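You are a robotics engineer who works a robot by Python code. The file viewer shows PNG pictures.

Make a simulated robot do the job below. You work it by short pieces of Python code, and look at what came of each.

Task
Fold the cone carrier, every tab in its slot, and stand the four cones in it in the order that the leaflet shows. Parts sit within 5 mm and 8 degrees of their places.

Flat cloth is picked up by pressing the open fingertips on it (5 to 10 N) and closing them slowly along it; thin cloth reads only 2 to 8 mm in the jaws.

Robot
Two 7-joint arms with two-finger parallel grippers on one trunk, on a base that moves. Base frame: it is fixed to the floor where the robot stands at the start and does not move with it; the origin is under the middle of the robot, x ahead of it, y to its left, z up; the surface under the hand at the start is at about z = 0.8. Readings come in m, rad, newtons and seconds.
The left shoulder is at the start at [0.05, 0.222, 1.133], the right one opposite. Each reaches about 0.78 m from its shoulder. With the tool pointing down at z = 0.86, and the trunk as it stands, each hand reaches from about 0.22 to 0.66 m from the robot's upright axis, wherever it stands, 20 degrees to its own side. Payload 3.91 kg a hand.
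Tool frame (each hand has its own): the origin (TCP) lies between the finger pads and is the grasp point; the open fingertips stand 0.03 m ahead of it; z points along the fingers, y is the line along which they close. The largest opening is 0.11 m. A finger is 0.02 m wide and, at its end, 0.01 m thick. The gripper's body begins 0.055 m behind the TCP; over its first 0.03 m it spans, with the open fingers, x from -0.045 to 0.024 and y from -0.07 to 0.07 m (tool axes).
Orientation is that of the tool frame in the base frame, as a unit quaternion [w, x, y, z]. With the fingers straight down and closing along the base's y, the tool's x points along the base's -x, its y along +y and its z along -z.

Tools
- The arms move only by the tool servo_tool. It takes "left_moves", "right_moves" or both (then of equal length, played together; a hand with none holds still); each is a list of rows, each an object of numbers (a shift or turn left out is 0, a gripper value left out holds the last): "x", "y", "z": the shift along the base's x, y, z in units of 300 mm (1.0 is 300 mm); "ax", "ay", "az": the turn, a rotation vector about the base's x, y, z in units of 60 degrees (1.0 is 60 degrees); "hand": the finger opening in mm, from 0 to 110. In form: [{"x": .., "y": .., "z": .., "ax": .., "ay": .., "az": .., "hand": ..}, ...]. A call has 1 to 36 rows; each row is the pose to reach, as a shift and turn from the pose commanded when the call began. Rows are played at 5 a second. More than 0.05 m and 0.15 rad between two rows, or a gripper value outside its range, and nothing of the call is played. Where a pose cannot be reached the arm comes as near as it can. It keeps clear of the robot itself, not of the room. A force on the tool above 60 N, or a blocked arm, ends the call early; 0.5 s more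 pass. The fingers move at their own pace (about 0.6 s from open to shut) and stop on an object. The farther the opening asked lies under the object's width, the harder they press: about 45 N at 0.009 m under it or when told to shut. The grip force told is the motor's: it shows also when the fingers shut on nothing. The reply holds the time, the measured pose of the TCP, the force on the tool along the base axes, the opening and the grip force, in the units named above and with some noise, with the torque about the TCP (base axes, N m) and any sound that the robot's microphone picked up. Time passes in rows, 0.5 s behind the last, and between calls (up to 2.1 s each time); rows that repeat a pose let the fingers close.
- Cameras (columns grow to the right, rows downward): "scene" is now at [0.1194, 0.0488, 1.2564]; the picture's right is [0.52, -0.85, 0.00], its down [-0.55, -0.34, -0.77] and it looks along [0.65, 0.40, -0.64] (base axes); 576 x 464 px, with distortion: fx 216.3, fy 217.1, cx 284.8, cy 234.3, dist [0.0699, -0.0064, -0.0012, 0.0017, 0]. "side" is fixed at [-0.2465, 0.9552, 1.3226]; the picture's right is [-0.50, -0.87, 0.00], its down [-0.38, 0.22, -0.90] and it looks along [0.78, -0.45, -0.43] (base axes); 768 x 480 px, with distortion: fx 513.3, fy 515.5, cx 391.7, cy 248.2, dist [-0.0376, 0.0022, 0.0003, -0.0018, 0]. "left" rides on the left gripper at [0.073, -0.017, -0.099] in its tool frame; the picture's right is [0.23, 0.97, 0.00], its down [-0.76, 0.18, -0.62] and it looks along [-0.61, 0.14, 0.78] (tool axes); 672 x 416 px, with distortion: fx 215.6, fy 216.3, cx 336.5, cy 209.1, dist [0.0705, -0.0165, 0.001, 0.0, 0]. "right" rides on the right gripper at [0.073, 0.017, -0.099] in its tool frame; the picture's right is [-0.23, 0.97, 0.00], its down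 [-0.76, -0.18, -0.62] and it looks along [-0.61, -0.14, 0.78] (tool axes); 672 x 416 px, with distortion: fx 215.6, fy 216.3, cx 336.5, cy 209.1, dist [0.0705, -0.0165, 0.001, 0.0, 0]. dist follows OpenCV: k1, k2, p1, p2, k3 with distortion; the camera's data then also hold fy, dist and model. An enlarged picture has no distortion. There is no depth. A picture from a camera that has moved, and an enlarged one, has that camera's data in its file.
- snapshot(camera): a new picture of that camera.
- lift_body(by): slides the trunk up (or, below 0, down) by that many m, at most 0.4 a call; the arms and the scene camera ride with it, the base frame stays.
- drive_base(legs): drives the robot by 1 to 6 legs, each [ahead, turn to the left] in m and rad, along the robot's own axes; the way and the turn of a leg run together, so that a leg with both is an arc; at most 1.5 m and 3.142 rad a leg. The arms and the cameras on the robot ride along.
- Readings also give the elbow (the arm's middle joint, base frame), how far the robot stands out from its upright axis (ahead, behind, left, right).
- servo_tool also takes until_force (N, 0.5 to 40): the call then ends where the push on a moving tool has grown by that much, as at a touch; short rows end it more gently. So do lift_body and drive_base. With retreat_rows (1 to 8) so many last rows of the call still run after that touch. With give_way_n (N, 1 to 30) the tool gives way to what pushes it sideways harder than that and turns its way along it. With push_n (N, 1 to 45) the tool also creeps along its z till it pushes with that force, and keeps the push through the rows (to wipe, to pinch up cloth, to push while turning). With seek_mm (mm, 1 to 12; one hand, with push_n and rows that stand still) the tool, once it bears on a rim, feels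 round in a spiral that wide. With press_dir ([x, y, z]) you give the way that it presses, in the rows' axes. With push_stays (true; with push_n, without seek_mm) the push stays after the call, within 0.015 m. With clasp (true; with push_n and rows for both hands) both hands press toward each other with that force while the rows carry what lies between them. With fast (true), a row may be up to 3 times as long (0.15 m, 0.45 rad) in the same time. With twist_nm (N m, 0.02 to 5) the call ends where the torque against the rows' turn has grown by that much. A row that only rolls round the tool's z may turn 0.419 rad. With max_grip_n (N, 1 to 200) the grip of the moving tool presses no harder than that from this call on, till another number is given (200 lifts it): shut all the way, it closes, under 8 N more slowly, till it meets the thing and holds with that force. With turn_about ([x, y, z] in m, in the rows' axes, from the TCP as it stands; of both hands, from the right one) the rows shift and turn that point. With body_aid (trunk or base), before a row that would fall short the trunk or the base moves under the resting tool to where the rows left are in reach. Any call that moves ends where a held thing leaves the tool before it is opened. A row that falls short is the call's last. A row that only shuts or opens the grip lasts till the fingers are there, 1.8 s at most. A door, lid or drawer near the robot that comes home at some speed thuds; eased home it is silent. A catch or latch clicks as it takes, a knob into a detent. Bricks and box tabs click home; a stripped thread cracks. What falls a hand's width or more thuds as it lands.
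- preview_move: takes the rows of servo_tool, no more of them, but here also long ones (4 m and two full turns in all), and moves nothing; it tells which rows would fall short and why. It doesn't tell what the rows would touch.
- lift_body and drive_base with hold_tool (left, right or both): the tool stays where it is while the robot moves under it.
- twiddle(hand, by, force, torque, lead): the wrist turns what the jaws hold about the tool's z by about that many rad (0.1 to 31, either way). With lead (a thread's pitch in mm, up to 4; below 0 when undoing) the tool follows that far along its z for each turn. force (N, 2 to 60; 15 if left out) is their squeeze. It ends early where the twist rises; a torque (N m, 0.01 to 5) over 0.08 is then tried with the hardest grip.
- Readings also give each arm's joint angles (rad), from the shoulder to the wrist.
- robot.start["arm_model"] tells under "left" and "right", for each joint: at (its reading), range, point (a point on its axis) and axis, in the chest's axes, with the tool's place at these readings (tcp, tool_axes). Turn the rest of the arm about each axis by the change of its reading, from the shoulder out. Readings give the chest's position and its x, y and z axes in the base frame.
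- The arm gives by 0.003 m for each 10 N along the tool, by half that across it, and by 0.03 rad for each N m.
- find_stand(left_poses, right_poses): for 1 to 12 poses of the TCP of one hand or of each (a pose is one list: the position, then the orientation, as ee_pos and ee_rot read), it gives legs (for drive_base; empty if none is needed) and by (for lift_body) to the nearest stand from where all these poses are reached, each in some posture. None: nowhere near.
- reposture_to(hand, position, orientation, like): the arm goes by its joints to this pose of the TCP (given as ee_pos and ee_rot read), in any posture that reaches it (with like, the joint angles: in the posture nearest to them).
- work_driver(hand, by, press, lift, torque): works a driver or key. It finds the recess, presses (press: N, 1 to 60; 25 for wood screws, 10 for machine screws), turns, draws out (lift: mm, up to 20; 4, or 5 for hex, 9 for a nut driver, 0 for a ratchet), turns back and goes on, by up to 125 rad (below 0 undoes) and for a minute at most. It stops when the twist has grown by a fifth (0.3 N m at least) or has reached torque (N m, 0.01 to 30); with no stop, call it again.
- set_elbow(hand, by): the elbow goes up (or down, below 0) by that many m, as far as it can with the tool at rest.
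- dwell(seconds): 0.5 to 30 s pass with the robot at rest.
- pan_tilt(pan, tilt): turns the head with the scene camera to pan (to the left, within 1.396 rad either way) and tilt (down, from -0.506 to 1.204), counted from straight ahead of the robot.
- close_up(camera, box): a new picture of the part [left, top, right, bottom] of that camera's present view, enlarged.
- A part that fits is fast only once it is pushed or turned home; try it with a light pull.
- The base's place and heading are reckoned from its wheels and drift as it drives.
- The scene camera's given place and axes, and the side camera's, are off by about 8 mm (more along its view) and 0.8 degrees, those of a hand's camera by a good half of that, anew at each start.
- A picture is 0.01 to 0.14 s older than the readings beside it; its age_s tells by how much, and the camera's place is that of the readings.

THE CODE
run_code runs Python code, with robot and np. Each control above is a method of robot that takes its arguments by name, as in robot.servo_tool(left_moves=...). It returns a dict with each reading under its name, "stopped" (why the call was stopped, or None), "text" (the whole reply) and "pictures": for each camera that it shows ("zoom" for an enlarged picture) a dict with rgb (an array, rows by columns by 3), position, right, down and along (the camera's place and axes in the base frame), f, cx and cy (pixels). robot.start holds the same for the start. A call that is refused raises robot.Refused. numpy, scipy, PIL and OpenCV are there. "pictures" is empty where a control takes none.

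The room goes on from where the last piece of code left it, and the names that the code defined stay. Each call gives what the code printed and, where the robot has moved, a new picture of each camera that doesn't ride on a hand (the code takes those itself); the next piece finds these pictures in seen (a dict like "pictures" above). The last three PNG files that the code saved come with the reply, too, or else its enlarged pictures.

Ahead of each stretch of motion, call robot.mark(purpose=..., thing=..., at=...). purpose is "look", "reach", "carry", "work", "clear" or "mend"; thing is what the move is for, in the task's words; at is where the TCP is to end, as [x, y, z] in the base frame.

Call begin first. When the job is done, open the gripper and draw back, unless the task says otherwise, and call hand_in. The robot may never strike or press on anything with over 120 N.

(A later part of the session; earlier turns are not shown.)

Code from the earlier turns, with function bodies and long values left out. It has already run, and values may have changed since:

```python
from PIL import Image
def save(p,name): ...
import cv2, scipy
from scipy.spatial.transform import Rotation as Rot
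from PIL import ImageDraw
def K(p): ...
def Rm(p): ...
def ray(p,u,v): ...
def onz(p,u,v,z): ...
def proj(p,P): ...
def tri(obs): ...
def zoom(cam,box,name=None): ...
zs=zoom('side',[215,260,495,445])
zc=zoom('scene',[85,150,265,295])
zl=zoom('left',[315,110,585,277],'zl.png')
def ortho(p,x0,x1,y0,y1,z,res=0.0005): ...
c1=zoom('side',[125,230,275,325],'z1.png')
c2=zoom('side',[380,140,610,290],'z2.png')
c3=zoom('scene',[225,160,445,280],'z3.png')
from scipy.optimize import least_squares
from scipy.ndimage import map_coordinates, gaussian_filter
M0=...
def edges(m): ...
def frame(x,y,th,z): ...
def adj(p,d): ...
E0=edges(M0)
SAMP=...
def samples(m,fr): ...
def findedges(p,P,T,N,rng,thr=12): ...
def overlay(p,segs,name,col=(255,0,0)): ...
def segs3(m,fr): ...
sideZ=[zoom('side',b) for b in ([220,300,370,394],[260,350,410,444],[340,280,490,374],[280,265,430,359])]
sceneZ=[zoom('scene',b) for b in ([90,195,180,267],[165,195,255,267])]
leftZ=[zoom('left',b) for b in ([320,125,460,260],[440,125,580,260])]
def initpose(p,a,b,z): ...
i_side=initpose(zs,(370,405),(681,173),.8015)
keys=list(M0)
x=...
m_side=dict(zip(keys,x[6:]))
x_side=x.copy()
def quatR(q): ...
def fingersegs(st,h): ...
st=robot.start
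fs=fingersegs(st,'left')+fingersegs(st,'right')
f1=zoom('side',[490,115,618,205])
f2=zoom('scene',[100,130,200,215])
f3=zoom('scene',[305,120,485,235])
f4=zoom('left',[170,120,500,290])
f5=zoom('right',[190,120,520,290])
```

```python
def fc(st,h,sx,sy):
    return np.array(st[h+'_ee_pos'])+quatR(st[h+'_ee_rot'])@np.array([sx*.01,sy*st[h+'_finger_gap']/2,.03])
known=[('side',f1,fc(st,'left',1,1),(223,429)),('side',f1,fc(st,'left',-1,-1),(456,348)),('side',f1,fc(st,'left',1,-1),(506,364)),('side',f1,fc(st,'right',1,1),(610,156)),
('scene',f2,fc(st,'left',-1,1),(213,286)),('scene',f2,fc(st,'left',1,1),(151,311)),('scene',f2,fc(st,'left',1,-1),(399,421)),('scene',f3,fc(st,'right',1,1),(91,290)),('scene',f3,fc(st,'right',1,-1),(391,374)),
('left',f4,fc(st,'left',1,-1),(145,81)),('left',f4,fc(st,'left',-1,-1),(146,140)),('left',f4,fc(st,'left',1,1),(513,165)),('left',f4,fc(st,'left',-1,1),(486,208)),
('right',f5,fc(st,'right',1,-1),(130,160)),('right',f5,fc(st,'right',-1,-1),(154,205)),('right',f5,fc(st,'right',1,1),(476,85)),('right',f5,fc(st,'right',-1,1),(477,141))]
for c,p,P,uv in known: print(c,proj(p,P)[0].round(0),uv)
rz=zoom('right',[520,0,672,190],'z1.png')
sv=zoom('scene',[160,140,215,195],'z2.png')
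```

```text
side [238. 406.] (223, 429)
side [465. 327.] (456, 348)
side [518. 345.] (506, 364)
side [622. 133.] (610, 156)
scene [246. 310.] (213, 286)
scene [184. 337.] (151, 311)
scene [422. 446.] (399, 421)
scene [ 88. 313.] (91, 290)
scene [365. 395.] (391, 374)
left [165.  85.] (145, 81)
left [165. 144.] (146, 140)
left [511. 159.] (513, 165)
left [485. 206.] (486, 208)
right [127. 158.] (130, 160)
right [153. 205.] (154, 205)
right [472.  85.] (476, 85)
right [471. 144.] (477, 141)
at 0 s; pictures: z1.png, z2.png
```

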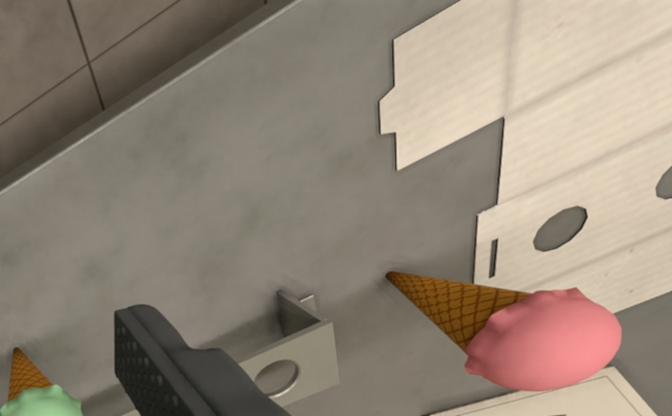

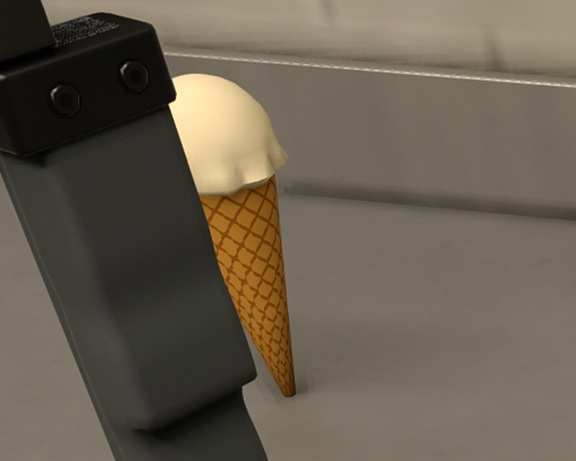

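```python
zleaf_s=zoom('side',[240,110,450,290]); zleaf_c=zoom('scene',[225,105,355,220])
cams=['side','scene','left','right']
pts={ # name: on table?, observations
'van':(1,[('side',c1,(436.5,439.5)),('scene',sv,(290,393))]),
'pink':(1,[('side',c2,(128,451.5)),('scene',c3,(75.5,251)),('left',f4,(331,241)),('right',rz,(391,275))]),
'mint':(1,[('side',c2,(477.5,352)),('scene',c3,(312,350)),('right',f5,(388.5,119))]),
'choc':(1,[('side',c2,(322.5,208)),('scene',c3,(466,226))]),
'vanS':(0,[('side',c1,(378,135)),('scene',sv,(196,148))]),
'pinkS':(0,[('side',c2,(129.5,272)),('scene',c3,(63,157))]),
'mintS':(0,[('side',c2,(496,190)),('scene',c3,(335,250)),('right',f5,(411.5,192))]),
'chocS':(0,[('side',c2,(330.5,71)),('scene',c3,(501,135))]),
'h1':(0,[('side',c2,(243,305)),('scene',c3,(169.5,220.5)),('left',f4,(218.5,287)),('right',f5,(623,144))]),
'h2':(0,[('side',c2,(302,274.5)),('scene',c3,(233.5,228.5)),('left',f4,(152,290))]),
'h4':(0,[('side',c2,(406,221)),('right',f5,(395.5,242))]),
'leafTL':(0,[('side',zleaf_s,(129,91)),('scene',zleaf_c,(90,24))]),
'leafBL':(0,[('side',zleaf_s,(250,446)),('scene',zleaf_c,(46,348))]),
'leafBR':(0,[('side',zleaf_s,(633,318)),('scene',zleaf_c,(461,437))]),
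}
names=list(pts); P0=np.array([tri([(p,*uv) for c,p,uv in pts[n][1]])[0] for n in names])
pics=[('side',p) for p in sideZ]+[('scene',p) for p in sceneZ]+[('left',p) for p in leftZ]+[('right',rz)]
def unpack(x):
    d={c:x[6*i:6*i+6] for i,c in enumerate(cams)}; pose=x[24:28]; m=dict(zip(keys,x[28:28+len(keys)])); Q=x[28+len(keys):].reshape(-1,3); return d,pose,m,Q
x=np.r_[np.zeros(24),x_side[:3],.8015,x_side[6:],P0.ravel()]
clicks=[('side',zs,(-1,-1),(370,405)),('side',zs,(1,-1),(681,173)),('scene',zc,(-1,-1),(81,311)),('scene',zc,(1,-1),(376,366)),('left',zl,(-1,-1),(541,62)),('left',zl,(1,-1),(130,90))]
for it,rng in enumerate([None,.004,.003,.0015,.001]):
    d,pose,m,Q=unpack(x); P,T,N=samples(m,frame(*pose))
    obs=[findedges(adj(p,d[c]),P,T,N,rng) if rng else [] for c,p in pics]
    def res(x):
        d,pose,m,Q=unpack(x); O,U,V=frame(*pose); r=[]
        if rng:
            P,_,_=samples(m,(O,U,V))
            for (c,p),ob in zip(pics,obs):
                if not ob: continue
                idx=[o[0] for o in ob]; uv=proj(adj(p,d[c]),P[idx]); r.append(((uv-np.array([o[1] for o in ob]))*np.array([o[2] for o in ob])).sum(1)/1.0)
        for c,p,s,uv in clicks: r.append((proj(adj(p,d[c]),O+s[0]*m['L']*U-m['D']*V)[0]-uv)/1.5)
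        for c,p,Pk,uv in known: r.append((proj(adj(p,d[c]),Pk)[0]-uv)/2.5)
        for n,q in zip(names,Q):
            for c,p,uv in pts[n][1]: r.append((proj(adj(p,d[c]),q)[0]-uv)/(4 if n.endswith('S') else 1.5))
            if pts[n][0]: r.append([(q[2]-pose[3]+.0015)/.0005])
        for c in cams:
            k=1 if c in('side','scene') else .55
            r.append(d[c]/(k*np.array([.006,.006,.01,.01,.01,.01])))
        r.append((x[28:28+len(keys)]-x_side[6:])/(.005 if rng else .0005))
        return np.concatenate(r)
    s=least_squares(res,x,loss='soft_l1',f_scale=1,x_scale=1e-3,max_nfev=25);x=s.x
    print(it,[len(o) for o in obs],np.median(abs(s.fun)))
CAL,pose0,MB,Q=unpack(x)
for c in cams: print(c,CAL[c])
print(pose0,np.degrees(pose0[2])); print({k:round(float(v*1000),1) for k,v in MB.items()})
O0,U0,V0=frame(*pose0)
W0=dict(zip(names,Q))
for n,q in W0.items(): print(n,q,'uv',((q-O0)@U0).round(4),((q-O0)@V0).round(4))
for c,p,P,uv in known: print(c,(proj(adj(p,CAL[c]),P)[0]-uv).round(1),end='; ')
```

```text
0 [0, 0, 0, 0, 0, 0, 0, 0, 0] 0.1607187852308698
1 [105, 97, 144, 115, 152, 193, 246, 171, 82] 0.155159731584184
2 [105, 98, 144, 115, 152, 190, 246, 171, 83] 0.15948920785419468
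3 [105, 99, 145, 115, 152, 190, 247, 171, 82] 0.20561481855483596
4 [105, 99, 145, 115, 152, 190, 247, 171, 82] 0.23367459248951844
side [ 0.0055 -0.0011 -0.0032  0.0084 -0.0044  0.0072]
scene [ 0.0008  0.0055  0.0145 -0.0029 -0.0027  0.0089]
left [ 0.0021 -0.0009  0.0073  0.0028  0.0042 -0.0089]
right [ 0.0007  0.0005  0.0008  0.0038 -0.0108  0.0052]
[0.4017 0.6191 0.3118 0.8023] 17.86503920167368
{'L': 149.5, 'D': 101.0, 'Hf': 63.3, 'f0': 1.5, 'f1': 87.2, 'tf': 9.0, 'tw0': 14.7, 'tw1': 11.2, 'Hb': 63.6, 'Wd': 91.6, 'Ld': 161.4, 'Hw': 63.1, 'Lw': 149.5, 'hs': 71.7, 'hr': 16.7, 'hv': 110.0, 'su': 149.4, 'sw': 2.1, 'sl': 17.2, 'sv': 110.1, 'bv': 89.0, 'bw': 2.4, 'bl': 19.8, 'bs': 99.6, 'ft': 2.0, 'fc': 44.3}
van [0.6286 0.843  0.8005] uv -0.1435 0.2846
pink [0.5474 0.4363 0.8008] uv 0.2187 0.0826
mint [0.5424 0.1317 0.8008] uv 0.5071 -0.0156
choc [0.8444 0.0364 0.8008] uv 0.6905 0.2426
vanS [0.623  0.8441 0.9285] uv -0.1462 0.2796
pinkS [0.5481 0.4363 0.9294] uv 0.219 0.0833
mintS [0.5418 0.1317 0.9287] uv 0.5069 -0.0161
chocS [0.8429 0.0385 0.9296] uv 0.6879 0.2418
h1 [0.5801 0.3217 0.8679] uv 0.3378 0.0786
h2 [0.602  0.2537 0.8684] uv 0.4093 0.0785
h4 [0.6461 0.1173 0.8683] uv 0.5527 0.0787
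leafTL [0.8313 0.6759 1.0644] uv 0.0778 0.4263
leafBL [0.6838 0.6535 0.8065] uv 0.0538 0.279
leafBR [0.7463 0.2415 0.8051] uv 0.4652 0.2122
side [1.7 0.4]; side [-2.9 -0.3]; side [-0.4  1.6]; side [ 1.  -3.5]; scene [ 1.4 -0.6]; scene [-1.8  2.1]; scene [-5.2 -0.4]; scene [3.8 0.4]; scene [-1.3 -1.9]; left [ 1.1 -0.9]; left [1.5 2.2]; left [-2.  -3.4]; left [-2.4  3. ]; right [-0.3 -1. ]; right [1.7 1.5]; right [-0.8 -1.8]; right [-1.6  1.5];
at 0 s; pictures: 038_zoom.png, 039_zoom.png
```

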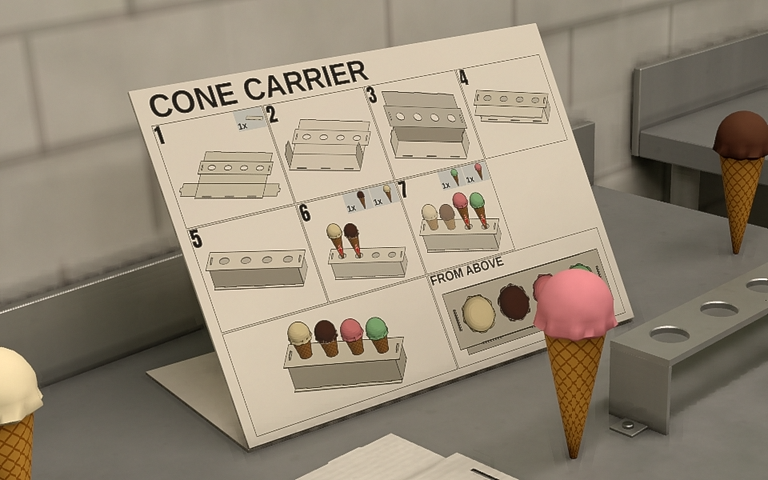

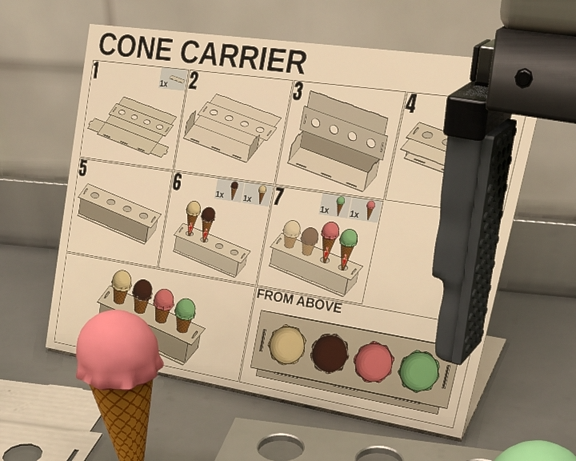

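```python
b1=zoom('side',[500,310,768,480],'z1.png')
b2=zoom('scene',[100,240,500,464],'z2.png')
ps=adj(robot.start['pictures']['side'],CAL['side'])
for uv in [(612,470),(640,440),(690,410)]:
    o,w=ray(ps,*uv)
    for y in (0.1,0.0): print(uv,o+w*(y-o[1])/w[1])
pc=adj(robot.start['pictures']['scene'],CAL['scene'])
for uv in [(263,441)]:
    for z in (0.3,0.5,0.7): print(onz(pc,*uv,z))
for uv in [(487,337),(0,243),(200,283)]:
    q=onz(pc,*uv,.8008); print('table',(q-O0)@U0,(q-O0)@V0)
```

```text
(612, 470) [0.2225 0.1    0.3648]
(612, 470) [0.2781 0.     0.2521]
(640, 440) [0.1792 0.1    0.4956]
(640, 440) [0.2297 0.     0.3982]
(690, 410) [0.1031 0.1    0.638 ]
(690, 410) [0.1447 0.     0.5573]
[0.197  0.1851 0.3   ]
[0.182  0.1569 0.5   ]
[0.167  0.1287 0.7   ]
table 0.7817563846153512 -0.13754877348707
table -0.4539747416027729 -0.14512460216220996
table 0.16587653953245146 -0.15520337498414957
at 0 s; pictures: z1.png, z2.png
```

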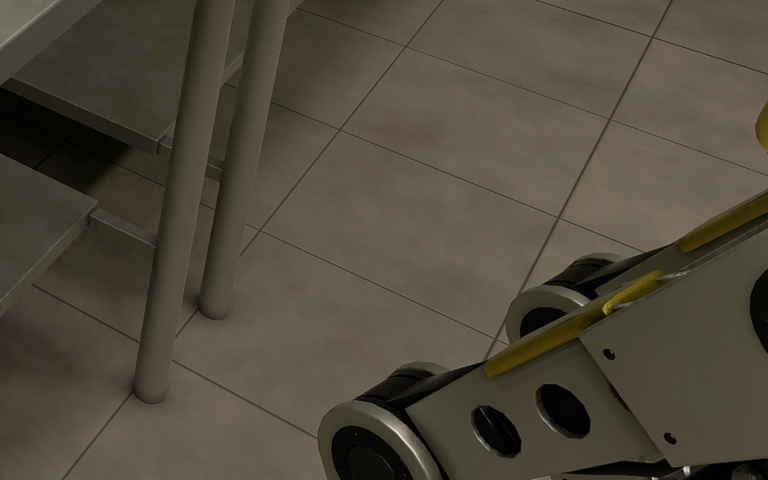

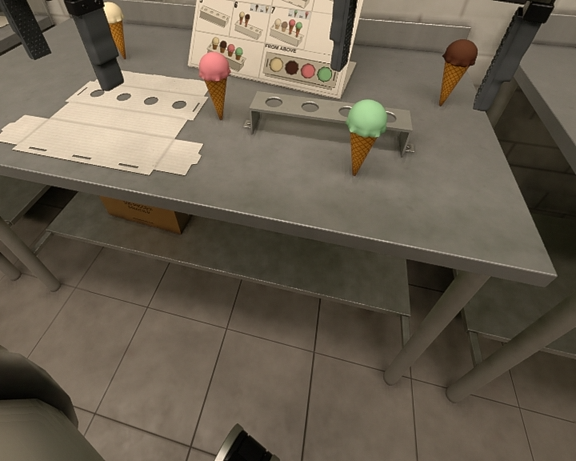

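```python
AM=robot.start['arm_model']
def fk(h,q,full=False):
    a=AM[h];R=np.eye(3);t=np.zeros(3);pts=[];axs=[]
    for i in range(7):
        p=np.array(a['point'][i]);ax=np.array(a['axis'][i]);ax=ax/np.linalg.norm(ax)
        pts.append(R@p+t);axs.append(R@ax)
        Ri=Rot.from_rotvec(ax*(q[i]-a['at'][i])).as_matrix(); t=t+R@(p-Ri@p); R=R@Ri
    P=R@np.array(a['tcp'])+t; Rt=R@np.array(a['tool_axes']).T
    return (P,Rt,np.array(pts),np.array(axs)) if full else (P,Rt)
def ik(h,P,R,q0,w=0.01):
    rg=np.array(AM[h]['range']);q0=np.clip(q0,rg[:,0]+1e-3,rg[:,1]-1e-3)
    def f(q):
        p,r=fk(h,q); return np.r_[(p-P)*10,Rot.from_matrix(r@R.T).as_rotvec(),w*(q-q0),0.02*np.maximum(0,.35-np.minimum(q-rg[:,0],rg[:,1]-q))*3]
    s=least_squares(f,q0,bounds=(rg[:,0],rg[:,1])); return s.x,np.linalg.norm(s.fun[:3])/10,np.linalg.norm(s.fun[3:6])
RD=np.diag([-1.,1,-1])
def ori(yaw=0,tilt=0,roll=0):
    # in robot-aligned axes: roll about the tool, then tilt the fingers ahead, then yaw to the left (degrees)
    return Rot.from_euler('z',yaw,degrees=True).as_matrix()@Rot.from_euler('y',-tilt,degrees=True).as_matrix()@Rot.from_euler('z',roll,degrees=True).as_matrix()@RD
from scipy.spatial.transform import Slerp
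def track(h,way,ur,vr,zc=1.1322,q=None):
    q=np.array(AM[h]['at']) if q is None else q; P,R=fk(h,q)
    for nm,(u,v,z),Rn in way:
        Pn=np.array([v-vr,-(u-ur),.8+z-zc])-.03*Rn[:,2]; sl=Slerp([0,1],Rot.from_matrix([R,Rn])); worst=0
        for t in np.linspace(0,1,7)[1:]:
            q,e,er=ik(h,P+(Pn-P)*t,sl(t).as_matrix(),q); worst=max(worst,e)
        P,R=Pn,Rn; print(h,nm,q.round(2),'err %.4f %.3f'%(worst,er),'elbow',(fk(h,q,1)[2][3]+[0,0,zc]).round(2))
    return q
for ur,vr in [(0.02,-0.48)]:
    track('left',[('flap',(-.2,-.045,0),ori(0,0,-90)),('push',(-.13,-.045,.04),ori(0,0,-90)),('hold',(-.08,-.075,0),ori(-20,45,0)),('hold2',(-.08,-.09,0),ori(-20,65,0)),('deck',(-.12,-.045,.065),ori(0,0,0))],ur,vr)
    for rr in (-90,90):
        track('right',[('hold',(.03,-.045,0),ori(0,0,0)),('flap',(.2,-.045,0),ori(0,0,rr)),('holes',(.072,.11,0),ori(0,0,0)),('B',(.072,-.02,.11),ori(0,55,0)),('top',(.072,0,.2),ori(0,0,-90)),('C',(.072,-.12,.14),ori(0,55,-90))],ur,vr)
```

```text
left flap [-1.15  2.57  0.57  1.79  1.85 -0.77 -0.66] err 0.0012 0.017 elbow [0.29 0.38 1.22]
left push [-1.15  2.57  0.78  1.87  1.78 -0.86 -0.49] err 0.0071 0.104 elbow [0.29 0.37 1.22]
left hold [-1.15  2.57  0.45  2.27  0.08 -0.59  2.19] err 0.0272 0.255 elbow [0.29 0.38 1.22]
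left hold2 [-1.15  2.57  0.31  2.34 -0.36 -0.72  2.45] err 0.0391 0.450 elbow [0.29 0.38 1.22]
left deck [-1.15  2.57  0.87  1.86  1.81 -0.97  1.09] err 0.0266 0.079 elbow [0.29 0.37 1.23]
right hold [ 1.49  0.23 -1.83  1.51 -1.64  1.29 -1.84] err 0.0000 0.000 elbow [ 0.34 -0.27  1.1 ]
right flap [ 1.49  0.74 -1.84  1.76 -1.69  1.27 -0.52] err 0.0000 0.000 elbow [ 0.28 -0.41  1.11]
right holes [ 1.41 -0.06 -1.73  0.5  -1.52  1.36 -2.58] err 0.0000 0.000 elbow [ 0.34 -0.19  1.08]
right B [ 1.85  0.26 -2.2   2.2  -2.57  1.45 -0.91] err 0.0000 0.000 elbow [ 0.33 -0.28  1.2 ]
right top [ 1.78  0.33 -1.59  1.42 -1.38  1.65 -0.47] err 0.0000 0.000 elbow [ 0.33 -0.3   1.19]
right C [ 1.99  0.07 -2.14  2.49 -2.36  1.68  0.97] err 0.0000 0.001 elbow [ 0.33 -0.23  1.24]
right hold [ 1.49  0.23 -1.83  1.51 -1.64  1.29 -1.84] err 0.0000 0.000 elbow [ 0.34 -0.27  1.1 ]
right flap [ 1.99  0.45 -2.57  1.97 -1.86  0.72 -3.  ] err 0.0069 0.295 elbow [ 0.31 -0.34  1.23]
right holes [ 1.41 -0.06 -1.76  0.5  -1.49  1.35 -2.58] err 0.0050 0.000 elbow [ 0.34 -0.19  1.08]
right B [ 1.86  0.25 -2.2   2.2  -2.57  1.45 -0.9 ] err 0.0000 0.000 elbow [ 0.33 -0.28  1.2 ]
right top [ 1.79  0.33 -1.59  1.42 -1.38  1.65 -0.47] err 0.0000 0.000 elbow [ 0.33 -0.3   1.19]
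right C [ 1.99  0.07 -2.14  2.49 -2.36  1.68  0.97] err 0.0000 0.001 elbow [ 0.33 -0.23  1.24]
at 0 s; pictures: none, as the robot has not moved
```

```python
def row(P0,R0,P,R,hand=None):
    d=(np.array(P)-P0)/.3; r=Rot.from_matrix(R@R0.T).as_rotvec()/(np.pi/3)
    o=dict(x=float(d[0]),y=float(d[1]),z=float(d[2]),ax=float(r[0]),ay=float(r[1]),az=float(r[2]))
    if hand is not None: o['hand']=float(hand)
    return o
def pv(ur,vr,Lw,Rw):
    kw={}
    for h,way in (('left',Lw),('right',Rw)):
        if not way: continue
        P0=np.array(st[h+'_ee_pos']);R0=quatR(st[h+'_ee_rot'])
        kw[h+'_moves']=[row(P0,R0,np.array([v-vr,-(u-ur),.8+z])-.03*R[:,2],R) for (u,v,z),R in way]
    r=robot.preview_move(**kw); print(r['text']); return r
ur,vr=.15,-.46
Lw=[((-.06,-.045,0),ori(0,0,0)),((-.06,-.045,0),ori(0,0,0)),((-.2,-.045,0),ori(0,0,-90)),((-.13,-.045,.04),ori(0,0,-90)),((-.072,.11,0),ori(0,0,0)),((-.072,-.02,.11),ori(0,55,0)),((-.072,0,.2),ori(0,0,-90)),((-.072,-.12,.14),ori(0,55,-90))]
Rw=[((.2,-.045,0),ori(0,0,-90)),((.13,-.045,.04),ori(0,0,-90)),((.08,-.08,0),ori(0,50,0)),((.08,-.08,0),ori(0,50,0)),((.08,-.08,0),ori(0,50,0)),((.08,-.08,0),ori(0,50,0)),((.08,-.08,0),ori(0,50,0)),((.08,-.08,0),ori(0,50,0))]
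r=pv(ur,vr,Lw,Rw)
print(r.keys())
r=pv(ur,vr,Lw,None)
r=pv(ur,vr,None,Rw)
```

```text
left hand would fall short: row 5, 6, 8 (row 5: joint 1, 2 at its end (1 is at the shoulder); short by 0.095 m and 0.855 rad; the last pose is in reach with the trunk moved by -0.3 m; with body_aid the robot looks for a place from which the rows are in reach)
dict_keys(['stopped', 'text', 'left hand would fall short', 'pictures'])
left hand would fall short: row 5, 6, 8 (row 5: joint 1, 2 at its end (1 is at the shoulder); short by 0.095 m and 0.855 rad; the last pose is in reach with the trunk moved by -0.3 m; with body_aid the robot looks for a place from which the rows are in reach)
every row is in reach
at 0 s; pictures: scene, side
```

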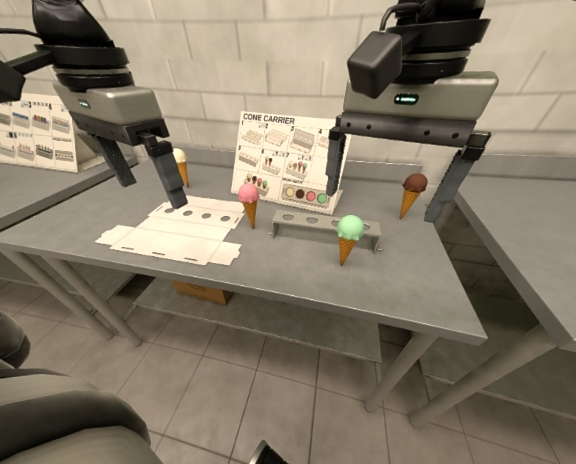

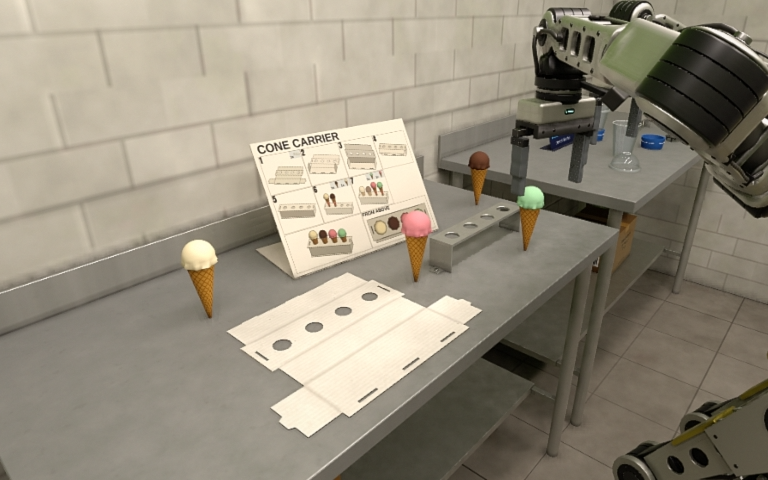

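```python
def ik2(h,P,R,q0,w=0.01,wm=0.004):
    rg=np.array(AM[h]['range']);q0=np.clip(q0,rg[:,0]+1e-3,rg[:,1]-1e-3);mid=rg.mean(1);half=(rg[:,1]-rg[:,0])/2
    def f(q):
        p,r=fk(h,q); return np.r_[(p-P)*10,Rot.from_matrix(r@R.T).as_rotvec(),w*(q-q0),wm*((q-mid)/half)**3]
    s=least_squares(f,q0,bounds=(rg[:,0],rg[:,1])); return s.x,np.linalg.norm(s.fun[:3])/10,np.linalg.norm(s.fun[3:6])
rng_=np.random.default_rng(0)
ur,vr=.15,-.46
Ph=np.array([-.06-vr,-(-.06-ur),.8+.03+.10-1.1322])
sol=[]
for i in range(40):
    rg=np.array(AM['left']['range']);q0=rg[:,0]+rng_.random(7)*(rg[:,1]-rg[:,0])
    q,e,er=ik2('left',Ph,RD,q0,w=1e-4,wm=.01)
    if e<1e-3 and er<.01 and not any(np.abs(q-s).max()<.2 for s in sol): sol.append(q)
qa=np.array(AM['left']['at'])
for q in sol:
    path=np.array([fk('left',qa+(q-qa)*t)[0] for t in np.linspace(0,1,11)])
    print(q.round(2),'elbow',fk('left',q,1)[2][3].round(2),'len',np.linalg.norm(np.diff(path,axis=0),axis=1).sum().round(2),'zmin',(path[:,2].min()+1.132).round(2))
```

```text
[ 1.67  0.93 -1.74  2.   -1.55  1.47 -2.08] elbow [0.24 0.45 0.02] len 0.81 zmin 0.93
[ 1.64  0.94 -1.7   2.    1.58 -1.49  1.06] elbow [0.24 0.45 0.01] len 0.3 zmin 0.93
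[-0.96  2.39  0.75  2.    1.86 -1.08  0.99] elbow [0.24 0.41 0.12] len 0.29 zmin 0.93
[-0.95  2.4   0.74  2.   -1.28  1.07 -2.15] elbow [0.24 0.41 0.12] len 0.77 zmin 0.93
at 0 s; pictures: none, as the robot has not moved
```

```python
pz=zoom('side',[345,200,485,288]); pa=adj(pz,CAL['side'])
T=W0['pink']; d=T-pa['position']; d[2]=0; d/=np.linalg.norm(d); s=np.array([d[1],-d[0],0])
res=.00025
zz=np.arange(.17,-.005,-res); ss=np.arange(-.04,.04,res); Z,S=np.meshgrid(zz,ss,indexing='ij')
P=T+Z.reshape(-1,1)*[0,0,1]+S.reshape(-1,1)*s; uv=proj(pa,P).astype(np.float32)
im=Image.fromarray(cv2.remap(pz['rgb'],uv[:,0].reshape(Z.shape),uv[:,1].reshape(Z.shape),cv2.INTER_CUBIC)); dr=ImageDraw.Draw(im)
for z in range(0,170,10): y=(.17-z/1000)/res; dr.line([(0,y),(20,y)],fill=(0,0,255)); dr.text((22,y-5),str(z),fill=(0,0,255))
for k in range(-30,31,10): x_=(k/1000+.04)/res; dr.line([(x_,0),(x_,700)],fill=(0,255,255),width=1)
im.save('z1.png')
def track(h,way,ur,vr,zc=1.1322,q=None,n=6):
    q=np.array(AM[h]['at']) if q is None else np.array(q); P,R=fk(h,q)
    for nm,(u,v,z),Rn in way:
        Pn=np.array([v-vr,-(u-ur),.8+z-zc])-.03*Rn[:,2]; sl=Slerp([0,1],Rot.from_matrix([R,Rn])); worst=0
        for t in np.linspace(0,1,n+1)[1:]:
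            q,e,er=ik2(h,P+(Pn-P)*t,sl(t).as_matrix(),q); worst=max(worst,e)
        P,R=Pn,Rn; print(h,nm,q.round(2),'err %.4f %.3f'%(worst,er),'elbow',(fk(h,q,1)[2][3]+[0,0,zc]).round(2))
    return q
qL=[1.64,.94,-1.7,2.,1.58,-1.49,1.06]
track('left',[('hold',(-.06,-.045,0),ori()),('flap',(-.2,-.045,0),ori(0,0,-90)),('holes',(-.072,.11,0),ori()),('B',(-.072,-.02,.11),ori(0,55,0)),('top',(-.072,0,.2),ori(0,0,-90)),('C',(-.072,-.12,.14),ori(0,55,-90)),('deck',(-.12,-.045,.065),ori(0,0,0)),('van',(-.144,.293,.085),ori(0,72,0)),('h1',(-.108,-.036,.085),ori(-25,72,0))],.15,-.46,q=qL)
track('right',[('flap',(.2,-.045,0),ori(0,0,-90)),('hold',(.08,-.08,0),ori(10,50,0)),('push',(.0,-.09,.02),ori(10,60,0)),('choc',(.69,.25,.085),ori(-10,72,0)),('h2',(-.036,-.036,.085),ori(35,72,0)),('pink',(.219,.09,.085),ori(15,72,0)),('mint',(.507,-.008,.085),ori(0,72,0))],.15,-.46)
```

```text
left hold [ 1.43  0.87 -1.77  1.86  1.39 -1.31  1.03] err 0.0000 0.000 elbow [0.25 0.44 1.1 ]
left flap [ 1.43  1.18 -1.76  1.77  1.45 -1.26 -0.96] err 0.0000 0.000 elbow [0.18 0.49 1.11]
left holes [ 1.39  0.5  -1.63  1.01  1.51 -1.36  0.53] err 0.0000 0.000 elbow [0.32 0.35 1.08]
left B [ 1.19  1.2  -1.63  2.47  0.19 -1.28  1.54] err 0.0000 0.000 elbow [0.17 0.49 1.08]
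left top [ 1.74  0.82 -1.51  1.69  1.71 -1.74 -0.69] err 0.0000 0.000 elbow [0.26 0.43 1.17]
left C [ 1.81  1.19 -1.83  2.51  1.17 -1.39 -0.19] err 0.0312 0.540 elbow [0.18 0.49 1.16]
left deck [ 1.71  1.04 -1.91  1.91  1.57 -1.35  0.86] err 0.0209 0.000 elbow [0.22 0.47 1.15]
left van [ 1.14  0.63 -1.39  1.02 -0.04 -0.38  1.46] err 0.0000 0.000 elbow [0.28 0.38 1.03]
left h1 [ 0.53  1.55 -1.3   2.26 -1.   -0.46  2.19] err 0.0000 0.000 elbow [0.07 0.52 1.11]
right flap [ 1.42  0.39 -1.76  1.69 -1.74  1.35 -0.24] err 0.0000 0.000 elbow [ 0.33 -0.32  1.09]
right hold [ 1.59 -0.21 -2.29  1.94 -2.6   1.46 -0.76] err 0.0000 0.000 elbow [ 0.34 -0.14  1.12]
right push [ 1.41 -0.39 -2.19  1.7  -2.71  1.66 -0.89] err 0.0000 0.000 elbow [ 0.31 -0.09  1.08]
right choc [ 1.11  0.86 -1.35  0.71 -2.27  0.   -2.54] err 0.0038 0.002 elbow [ 0.24 -0.44  1.04]
right h2 [ 0.31 -0.01 -0.89  1.82 -2.86  0.77 -3.  ] err 0.0063 0.363 elbow [ 0.15 -0.2   0.85]
right pink [ 0.2   0.24 -0.4   1.94 -2.86  0.78 -3.  ] err 0.0061 0.199 elbow [ 0.13 -0.29  0.85]
right mint [-0.44  0.55  0.28  2.22 -2.74  0.58 -2.91] err 0.0032 0.000 elbow [-0.04 -0.38  0.9 ]
at 0 s; pictures: z1.png
```

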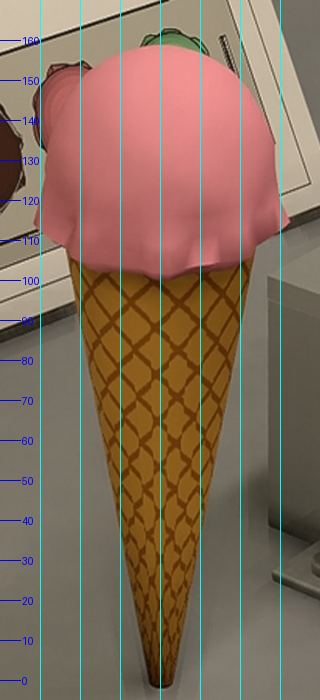

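```python
ur,vr=.13,-.47
goal=O0+ur*U0+vr*V0; x0,y0,h0=st['robot x, y, heading']
d=goal[:2]-[x0,y0]; a=np.arctan2(d[1],d[0])
robot.mark(purpose='reach',thing='cone carrier',at=[float(v) for v in goal*[1,1,0]+Rot.from_euler('z',pose0[2]).apply(st['right_ee_pos'])])
r=robot.drive_base(legs=[[0,float(a-h0)],[float(np.linalg.norm(d)),0],[0,float(pose0[2]-a)]]); print(r['text'])
r=robot.pan_tilt(pan=0.1,tilt=0.8); S=r; print(r['text'])
```

```text
t: 9.3
left_ee_pos: [0.1401, 0.788, 1.1055]
left_ee_rot: [0.0, -0.149, 0.989, 0.0]
left_contact_force: [-0.2, 0.2, 0.6]
left_moment: [-0.02, -0.01, 0.02]
left_finger_gap: 0.1103
left_gripper_force: 0.1
left_joint angles: [0.454, 2.042, -0.099, 2.14, 2.136, -1.649, 0.459]
left_elbow: [-0.1465, 0.8144, 1.2621]
right_ee_pos: [0.3458, 0.5408, 1.1173]
right_ee_rot: [0.001, -0.151, 0.989, 0.001]
right_contact_force: [0.5, 0.1, 0.0]
right_moment: [-0.01, 0.0, -0.01]
right_finger_gap: 0.1098
right_gripper_force: 0.0
right_joint angles: [1.824, -0.056, -1.285, 1.295, -1.391, 1.894, -1.723]
right_elbow: [0.3668, 0.2711, 1.2132]
trunk travel left (down, up): [-0.375, 0.107]
robot x, y, heading: [-0.0115, 0.3453, 0.305]
stands out: [0.441, 0.293, 0.561, 0.293]
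chest position: [-0.0084, 0.348, 1.1332]
chest axes: [[0.9545, 0.2981, 0.0], [-0.2981, 0.9545, -0.0001], [0.0, 0.0001, 1.0]]
head pan, tilt: [0.552, 0.695]
t: 10.6
left_ee_pos: [0.1403, 0.7878, 1.1055]
left_ee_rot: [0.001, -0.149, 0.989, 0.0]
left_contact_force: [-0.8, 0.2, 0.3]
left_moment: [0.02, 0.02, -0.02]
left_finger_gap: 0.1103
left_gripper_force: 0.0
left_joint angles: [0.454, 2.042, -0.099, 2.14, 2.136, -1.649, 0.459]
left_elbow: [-0.1465, 0.8144, 1.2621]
right_ee_pos: [0.3457, 0.5406, 1.1173]
right_ee_rot: [0.001, -0.151, 0.989, 0.001]
right_contact_force: [0.7, 0.8, -0.1]
right_moment: [-0.01, 0.04, 0.02]
right_finger_gap: 0.1098
right_gripper_force: 0.1
right_joint angles: [1.824, -0.056, -1.285, 1.297, -1.391, 1.894, -1.723]
right_elbow: [0.3668, 0.2711, 1.2132]
trunk travel left (down, up): [-0.375, 0.107]
robot x, y, heading: [-0.0115, 0.3452, 0.305]
stands out: [0.441, 0.293, 0.561, 0.293]
chest position: [-0.0084, 0.3479, 1.1332]
chest axes: [[0.9546, 0.2978, 0.0], [-0.2978, 0.9546, 0.0], [0.0, 0.0, 1.0]]
head pan, tilt: [0.099, 0.801]
at 11 s; pictures: scene, side
```

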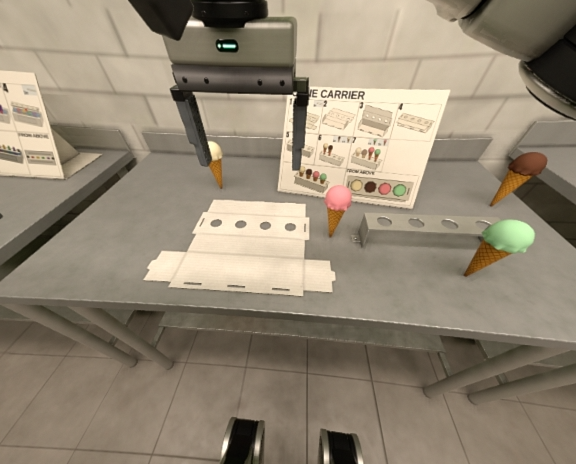

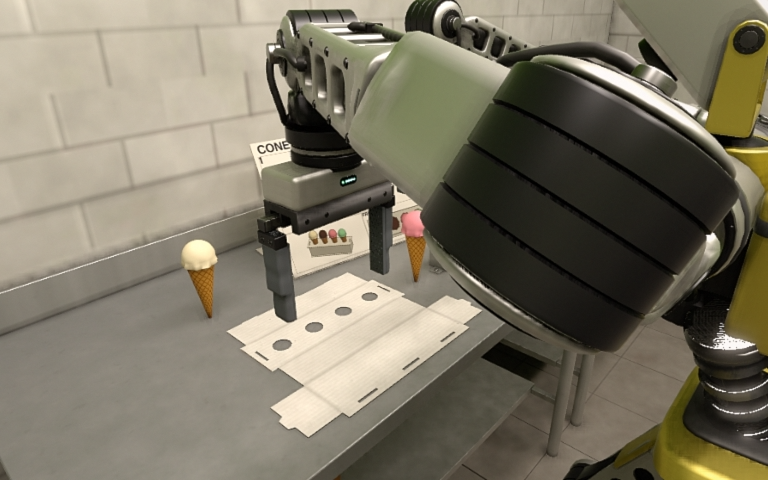

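```python
def bbox(p,P,pad=8,W=None):
    uv=proj(p,P); H_,W_=p['rgb'].shape[:2]
    return [max(0,uv[:,0].min()-pad),max(0,uv[:,1].min()-pad),min(W_,uv[:,0].max()+pad),min(H_,uv[:,1].max()+pad)]
def snap(c):
    r=robot.snapshot(camera=c); return r['pictures'][c]
def B2W(u,v,z,fr=None):
    O,U,V=fr or FR; return O+u*U+v*V+np.array([0,0,z])
FR=frame(*pose0)
def fitblank(pics,pose,rngs=(.008,.004,.002,.001),freez=False):
    x=np.array(pose,float)
    for rng in rngs:
        P,T,N=samples(MB,frame(*x)); obs=[findedges(p,P,T,N,rng) for p in pics]
        def res(y):
            P,_,_=samples(MB,frame(*y)); r=[[(y[3]-pose[3])/(.01 if freez else 1e-6)]]
            for p,ob in zip(pics,obs):
                if ob:
                    uv=proj(p,P[[o[0] for o in ob]]); r.append(((uv-np.array([o[1] for o in ob]))*np.array([o[2] for o in ob])).sum(1))
            return np.concatenate(r)
        s=least_squares(res,x,loss='soft_l1',f_scale=.7,x_scale=1e-3); x=s.x
    print([len(o) for o in obs],'med',np.median(abs(s.fun)).round(2),x,np.degrees(x[2]).round(2)); return x
pics1={}
for c in ('scene','left','right'):
    p=adj(snap(c),CAL[c]); L_=[]
    for s_ in (-1,1):
        b=bbox(p,[B2W(u*s_,v,0) for u in (0,.225) for v in (-.105,.225)],6)
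        L_.append(zoom(c,b))
    pics1[c]=L_
    x=fitblank([adj(q,CAL[c]) for q in L_],pose0); fitblank([adj(q,CAL[c]) for q in L_],x,rngs=(.002,.001),freez=True)
    overlay(adj(L_[1],CAL[c]),segs3(MB,frame(*x)),c+'.png')
```

```text
[22, 20] med 0.23 [0.4093 0.6159 0.3127 0.8023] 17.92
[21, 22] med 0.23 [0.4094 0.616  0.3124 0.8021] 17.9
[96, 122] med 0.24 [0.3963 0.6132 0.3138 0.8023] 17.98
[98, 123] med 0.24 [0.396  0.6134 0.3137 0.8028] 17.98
[268, 200] med 0.27 [0.3923 0.6243 0.3138 0.8023] 17.98
[269, 200] med 0.23 [0.3926 0.6244 0.3135 0.8009] 17.96
at 11 s; pictures: scene.png, left.png, right.png
```

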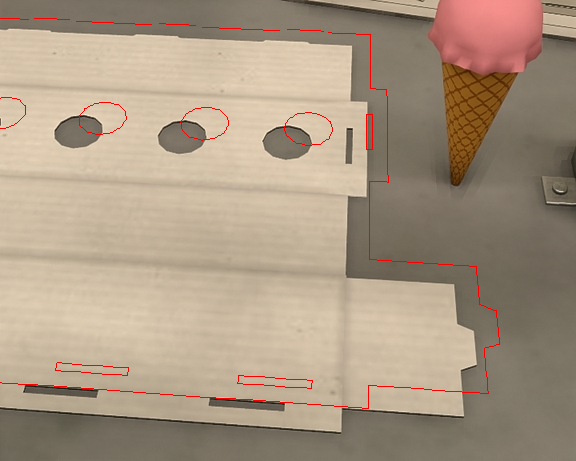

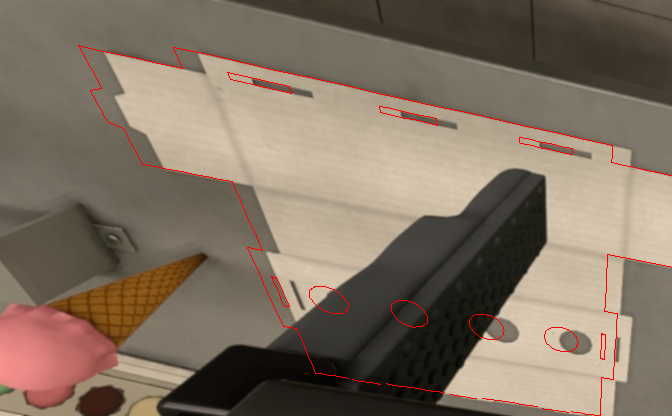

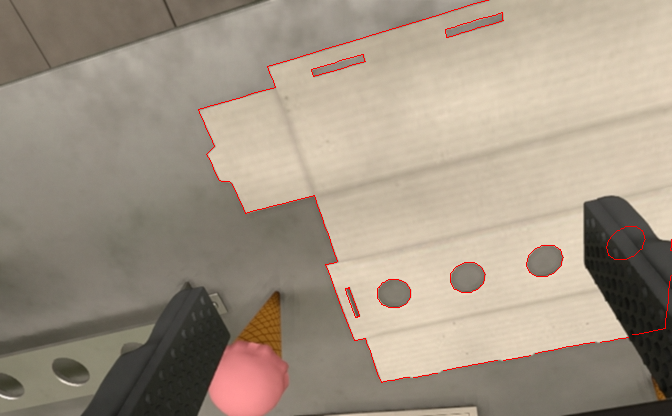

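```python
xr=np.array([0.3923,0.6243,0.3138,0.8023])
for c in ('scene','left','right'):
    L_=pics1[c]
    x=fitblank([adj(q,CAL[c]) for q in L_],xr); fitblank([adj(q,CAL[c]) for q in L_],x,rngs=(.002,.001),freez=True)
    overlay(adj(L_[1],CAL[c]),segs3(MB,frame(*x)),c+'.png')
```

```text
[200, 210] med 0.24 [0.3914 0.6248 0.3133 0.8023] 17.95
[200, 210] med 0.24 [0.3913 0.6247 0.3132 0.8025] 17.94
[220, 257] med 0.25 [0.3919 0.6267 0.3137 0.8023] 17.97
[220, 257] med 0.25 [0.392  0.6266 0.3137 0.8023] 17.97
[268, 200] med 0.26 [0.3923 0.6243 0.3138 0.8023] 17.98
[269, 200] med 0.23 [0.3926 0.6244 0.3136 0.801 ] 17.97
at 11 s; pictures: scene.png, left.png, right.png
```

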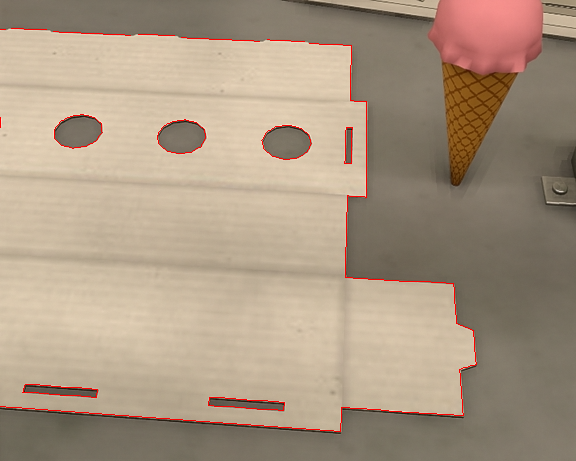

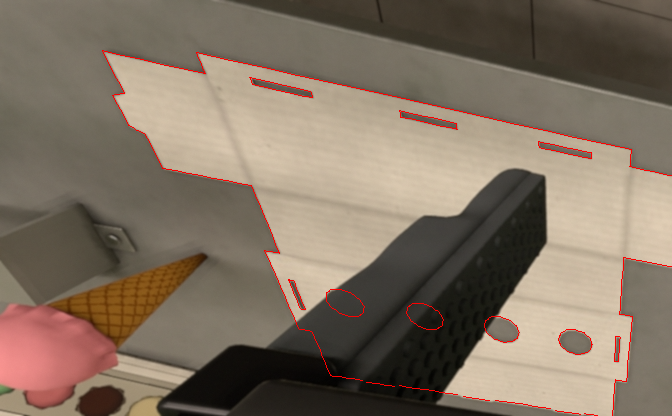

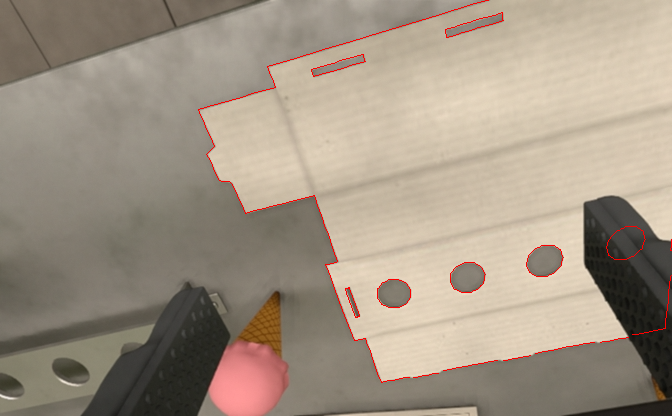

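```python
TZ=.8008
pose1=np.array([0.3919,0.6251,0.3136,TZ]); FR=frame(*pose1); TH=pose1[2]
def shiftw(P):
    return Rot.from_euler('z',pose1[2]-pose0[2]).apply(np.array(P)-[pose0[0],pose0[1],0])+[pose1[0],pose1[1],0]
W1={k:shiftw(v) for k,v in W0.items()}
def cal(p,c):
    q=adj(p,CAL[c])
    if c=='side':
        Rz=Rot.from_euler('z',pose1[2]-pose0[2]); q['position']=shiftw(q['position'])
        for k in ('right','down','along'): q[k]=Rz.apply(q[k])
    return q
def oriW(yaw=0,tilt=0,roll=0): return Rot.from_euler('z',TH).as_matrix()@ori(yaw,tilt,roll)
def tip(u,v,z,R,hand=None): return (B2W(u,v,z)-.03*R[:,2],R,hand)
def W2B(P):
    O,U,V=FR; d=np.array(P)-O; return np.array([d@U,d@V,d[2]])
CMD={h:(np.array(S[h+'_ee_pos']),quatR(S[h+'_ee_rot'])) for h in ('left','right')}
GAP={'left':110.,'right':110.}
def rep(r=None):
    r=r or S
    print('t',r['t'],'stopped',r['stopped'])
    for h in ('left','right'):
        R=quatR(r[h+'_ee_rot']); Rl=Rot.from_euler('z',-TH).as_matrix()
        print(' ',h,'tip',(W2B(np.array(r[h+'_ee_pos'])+.03*R[:,2])*1000).round(1),'z',(Rl@R[:,2]).round(3),'F(u,v,z)',(W2B(FR[0]+np.array(r[h+'_contact_force']))).round(1),'M',(W2B(FR[0]+np.array(r[h+'_moment']))).round(2),'gap',round(r[h+'_finger_gap']*1000,1),'gf',r[h+'_gripper_force'],'q',np.round(r[h+'_joint angles'],2))
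    std=('t','left_','right_','trunk travel','robot x','stands out','chest ','head pan')
    for l in r['text'].split('\n'):
        if not (l.startswith(std[1:]) or l.startswith('t:')): print('  >',l)
def seg(a,b,n,ease=False):
    sl=Slerp([0,1],Rot.from_matrix([a[1],b[1]])); out=[]
    for t in np.arange(1,n+1)/n:
        s=(t*t*(3-2*t)*.6+.4*t) if ease else t
        g=None if b[2] is None else (b[2] if a[2] is None else a[2]+(b[2]-a[2])*s)
        out.append((a[0]+(b[0]-a[0])*s,sl(min(s,1)).as_matrix(),g))
    return out
def cur(h): return (CMD[h][0],CMD[h][1],GAP[h])
def path(h,way,dp=.04,dr=.13,start=None):
    a=start or cur(h); out=[]
    for b in way:
        if b[2] is None: b=(b[0],b[1],a[2])
        n=b[3] if len(b)>3 else max(1,int(np.ceil(max(np.linalg.norm(b[0]-a[0])/dp,Rot.from_matrix(b[1]@a[1].T).magnitude()/dr))))
        out+=seg(a,b,n); a=b
    return out
def gpts(h,P,R,g):
    g=(110 if g is None else g)/2000; L=[]
    for s in (1,-1):
        for z in np.arange(.03,-.056,-.0085):
            for x in (-.01,0,.01):
                for y in (g,g+(.01 if z>0 else .02)): L.append((x,s*y,z))
    for z in (-.055,-.085,-.12):
        for y in np.linspace(-.078,.078,13):
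            for x in (-.045,-.01,.026): L.append((x,y,z))
    for z in np.arange(-.12,-.25,-.02):
        for a in np.arange(12)*np.pi/6: L.append((.05*np.cos(a),.05*np.sin(a),z))
    c=np.array([.085,-.02 if h=='left' else .02,-.115])
    for d in np.array(np.meshgrid([-1,0,1],[-1,0,1],[-1,0,1])).reshape(3,-1).T:
        if d.any(): L.append(c+.033*d/np.linalg.norm(d))
    return P+np.array(L)@R.T
CONES={k:W1[k].copy() for k in ('van','pink','mint','choc')}
def conedist(X,T):
    r=np.linalg.norm(X[:,:2]-T[:2],axis=1); z=X[:,2]-T[2]
    d1=np.hypot(r,z-.128)-.030; zc=np.clip(z,0,.113); d2=np.hypot(np.maximum(0,r-.003-.187*zc),z-zc); d3=np.hypot(np.maximum(0,r-.032),z-.116)
    return np.minimum(np.minimum(d1,d2),d3).min()
def clear(h,rows,start=None):
    a=start or cur(h); m={k:9 for k in CONES}; m['table']=9
    for b in rows:
        for P,R,g in seg(a,b,3):
            X=gpts(h,P,R,g)
            for k,T in CONES.items(): m[k]=min(m[k],conedist(X,T))
            on=(X-FR[0])@FR[2]>-.15
            if on.any(): m['table']=min(m['table'],(X[on,2]-TZ).min())
        a=b
    print(h,len(rows),'rows; clearance mm',{k:int(v*1000) for k,v in m.items() if v<.15})
def mkrows(h,rows): return [row(CMD[h][0],CMD[h][1],*r_[:3]) for r_ in rows]
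def pad(a,n): return a+[a[-1]]*(n-len(a))
def go(left=None,right=None,preview=False,quiet=False,**kw):
    global S
    n=max(len(left or []),len(right or [])); mv={h:pad(r_,n) for h,r_ in (('left',left),('right',right)) if r_}
    args={h+'_moves':mkrows(h,r_) for h,r_ in mv.items()}
    if preview:
        for h,r_ in mv.items(): clear(h,r_)
        t=robot.preview_move(**args)['text']; print(t); return t.startswith('every')
    S=robot.servo_tool(**args,**kw)
    for h,r_ in mv.items():
        if r_[-1][2] is not None: GAP[h]=r_[-1][2]
        if S['stopped'] or any(k in kw for k in ('push_n','give_way_n')): CMD[h]=(np.array(S[h+'_ee_pos']),quatR(S[h+'_ee_rot']))
        else: CMD[h]=(r_[-1][0],r_[-1][1])
    if not quiet: rep()
    return S
def mark(purpose,thing,P): robot.mark(purpose=purpose,thing=thing,at=[round(float(v),4) for v in P])
def quat(R):
    q=Rot.from_matrix(R).as_quat(); return [float(q[3]),float(q[0]),float(q[1]),float(q[2])]
R90=oriW(0,0,-90); VF=-.0445
rr=path('right',[tip(.19,VF-.01,.11,R90,104),tip(.198,VF,.04,R90,104)],dr=.14)
if go(right=rr,preview=True):
    mark('reach','right end flap of the cone carrier',rr[-1][0]); go(right=rr)
    Pl=tip(-.045,VF,.04,R90)[0]
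    mark('reach','base of the cone carrier',Pl)
    S=robot.reposture_to(hand='left',position=[float(v) for v in Pl],orientation=quat(R90),like=[1.45,.85,-1.75,1.85,1.42,-1.32,-.55]); CMD['left']=(Pl,R90); rep()
```

```text
right 14 rows; clearance mm {'pink': 20, 'table': 40}
every row is in reach
t 13.9 stopped None
  left tip [-232.4 -189.2  274.7] z [ 0.002 -0.    -1.   ] F(u,v,z) [-0.1  0.1 -0.7] M [-0.01 -0.02 -0.01] gap 110.3 gf 0.1 q [ 0.45  2.05 -0.09  2.14  2.14 -1.65  0.46]
  right tip [197.3 -45.5  41.2] z [-0.004  0.002 -1.   ] F(u,v,z) [-0.4 -0.7  0.5] M [ 0.03 -0.04 -0.02] gap 104.4 gf 0.0 q [ 1.56  0.39 -1.78  1.7  -1.61  1.35 -0.28]
  > right joints allow a turn about the tool's z of: [3.316, -2.618]
t 17.0 stopped None
  left tip [-45.3 -45.3  40. ] z [-0.002 -0.001 -1.   ] F(u,v,z) [-0.5  0.8  0.8] M [ 0.03 -0.02  0.03] gap 110.3 gf 0.1 q [ 1.45  0.83 -1.66  1.87  1.44 -1.42 -0.5 ]
  right tip [197.3 -45.3  41.5] z [-0.004  0.002 -1.   ] F(u,v,z) [-0.2 -0.8 -0.2] M [ 0.    0.01 -0.01] gap 104.4 gf 0.1 q [ 1.56  0.39 -1.78  1.7  -1.61  1.35 -0.28]
at 17 s; pictures: scene, side
```

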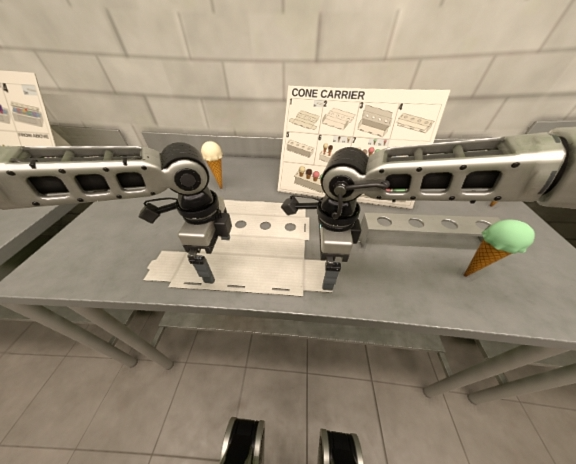

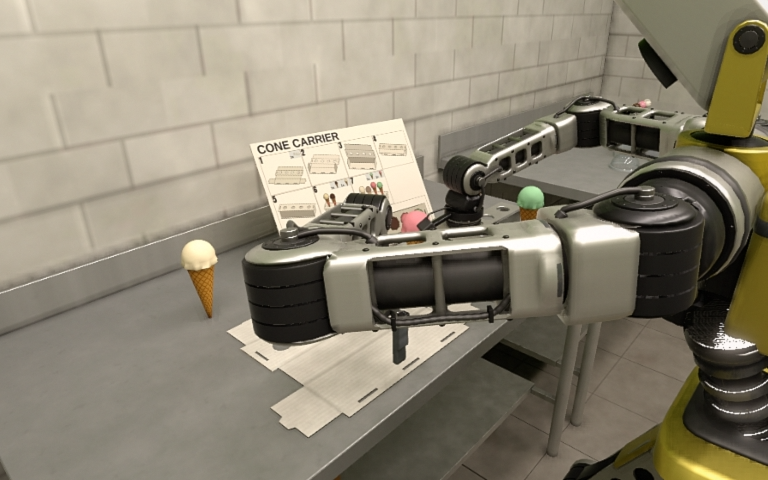

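```python
def look(c,name=None,box=None,segs=None):
    p=cal(zoom(c,box) if box is not None else snap(c),c)
    if name:
        overlay(p,(segs or []),name)
    return p
ft=(FR[0]+[0,0,.0015],FR[1],FR[2])
for c in ('right','left'):
    p=look(c,c+'.png',[150,20,520,250],segs3(MB,ft)+fingersegs(S,c))
    x=fitblank([p],[*pose1[:3],TZ+.0015],rngs=(.003,.002,.001)); print(W2B([x[0],x[1],TZ])*1000)
    x=fitblank([p],x,rngs=(.002,.001),freez=True); print(W2B([x[0],x[1],x[3]])*1000)
```

```text
[52] med 0.77 [0.3932 0.6241 0.3079 0.8023] 17.64
[1.3535 0.8821 0.    ]
[54] med 0.17 [0.3921 0.6232 0.3139 0.8005] 17.98
[ 1.9    -0.3895 -0.2691]
[29] med 0.31 [0.3912 0.6254 0.3155 0.8023] 18.07
[-0.5118 -0.5438  0.    ]
[33] med 0.2 [0.3911 0.625  0.3153 0.801 ] 18.07
[-0.1804 -0.8338  0.1757]
at 17 s; pictures: right.png, left.png
```

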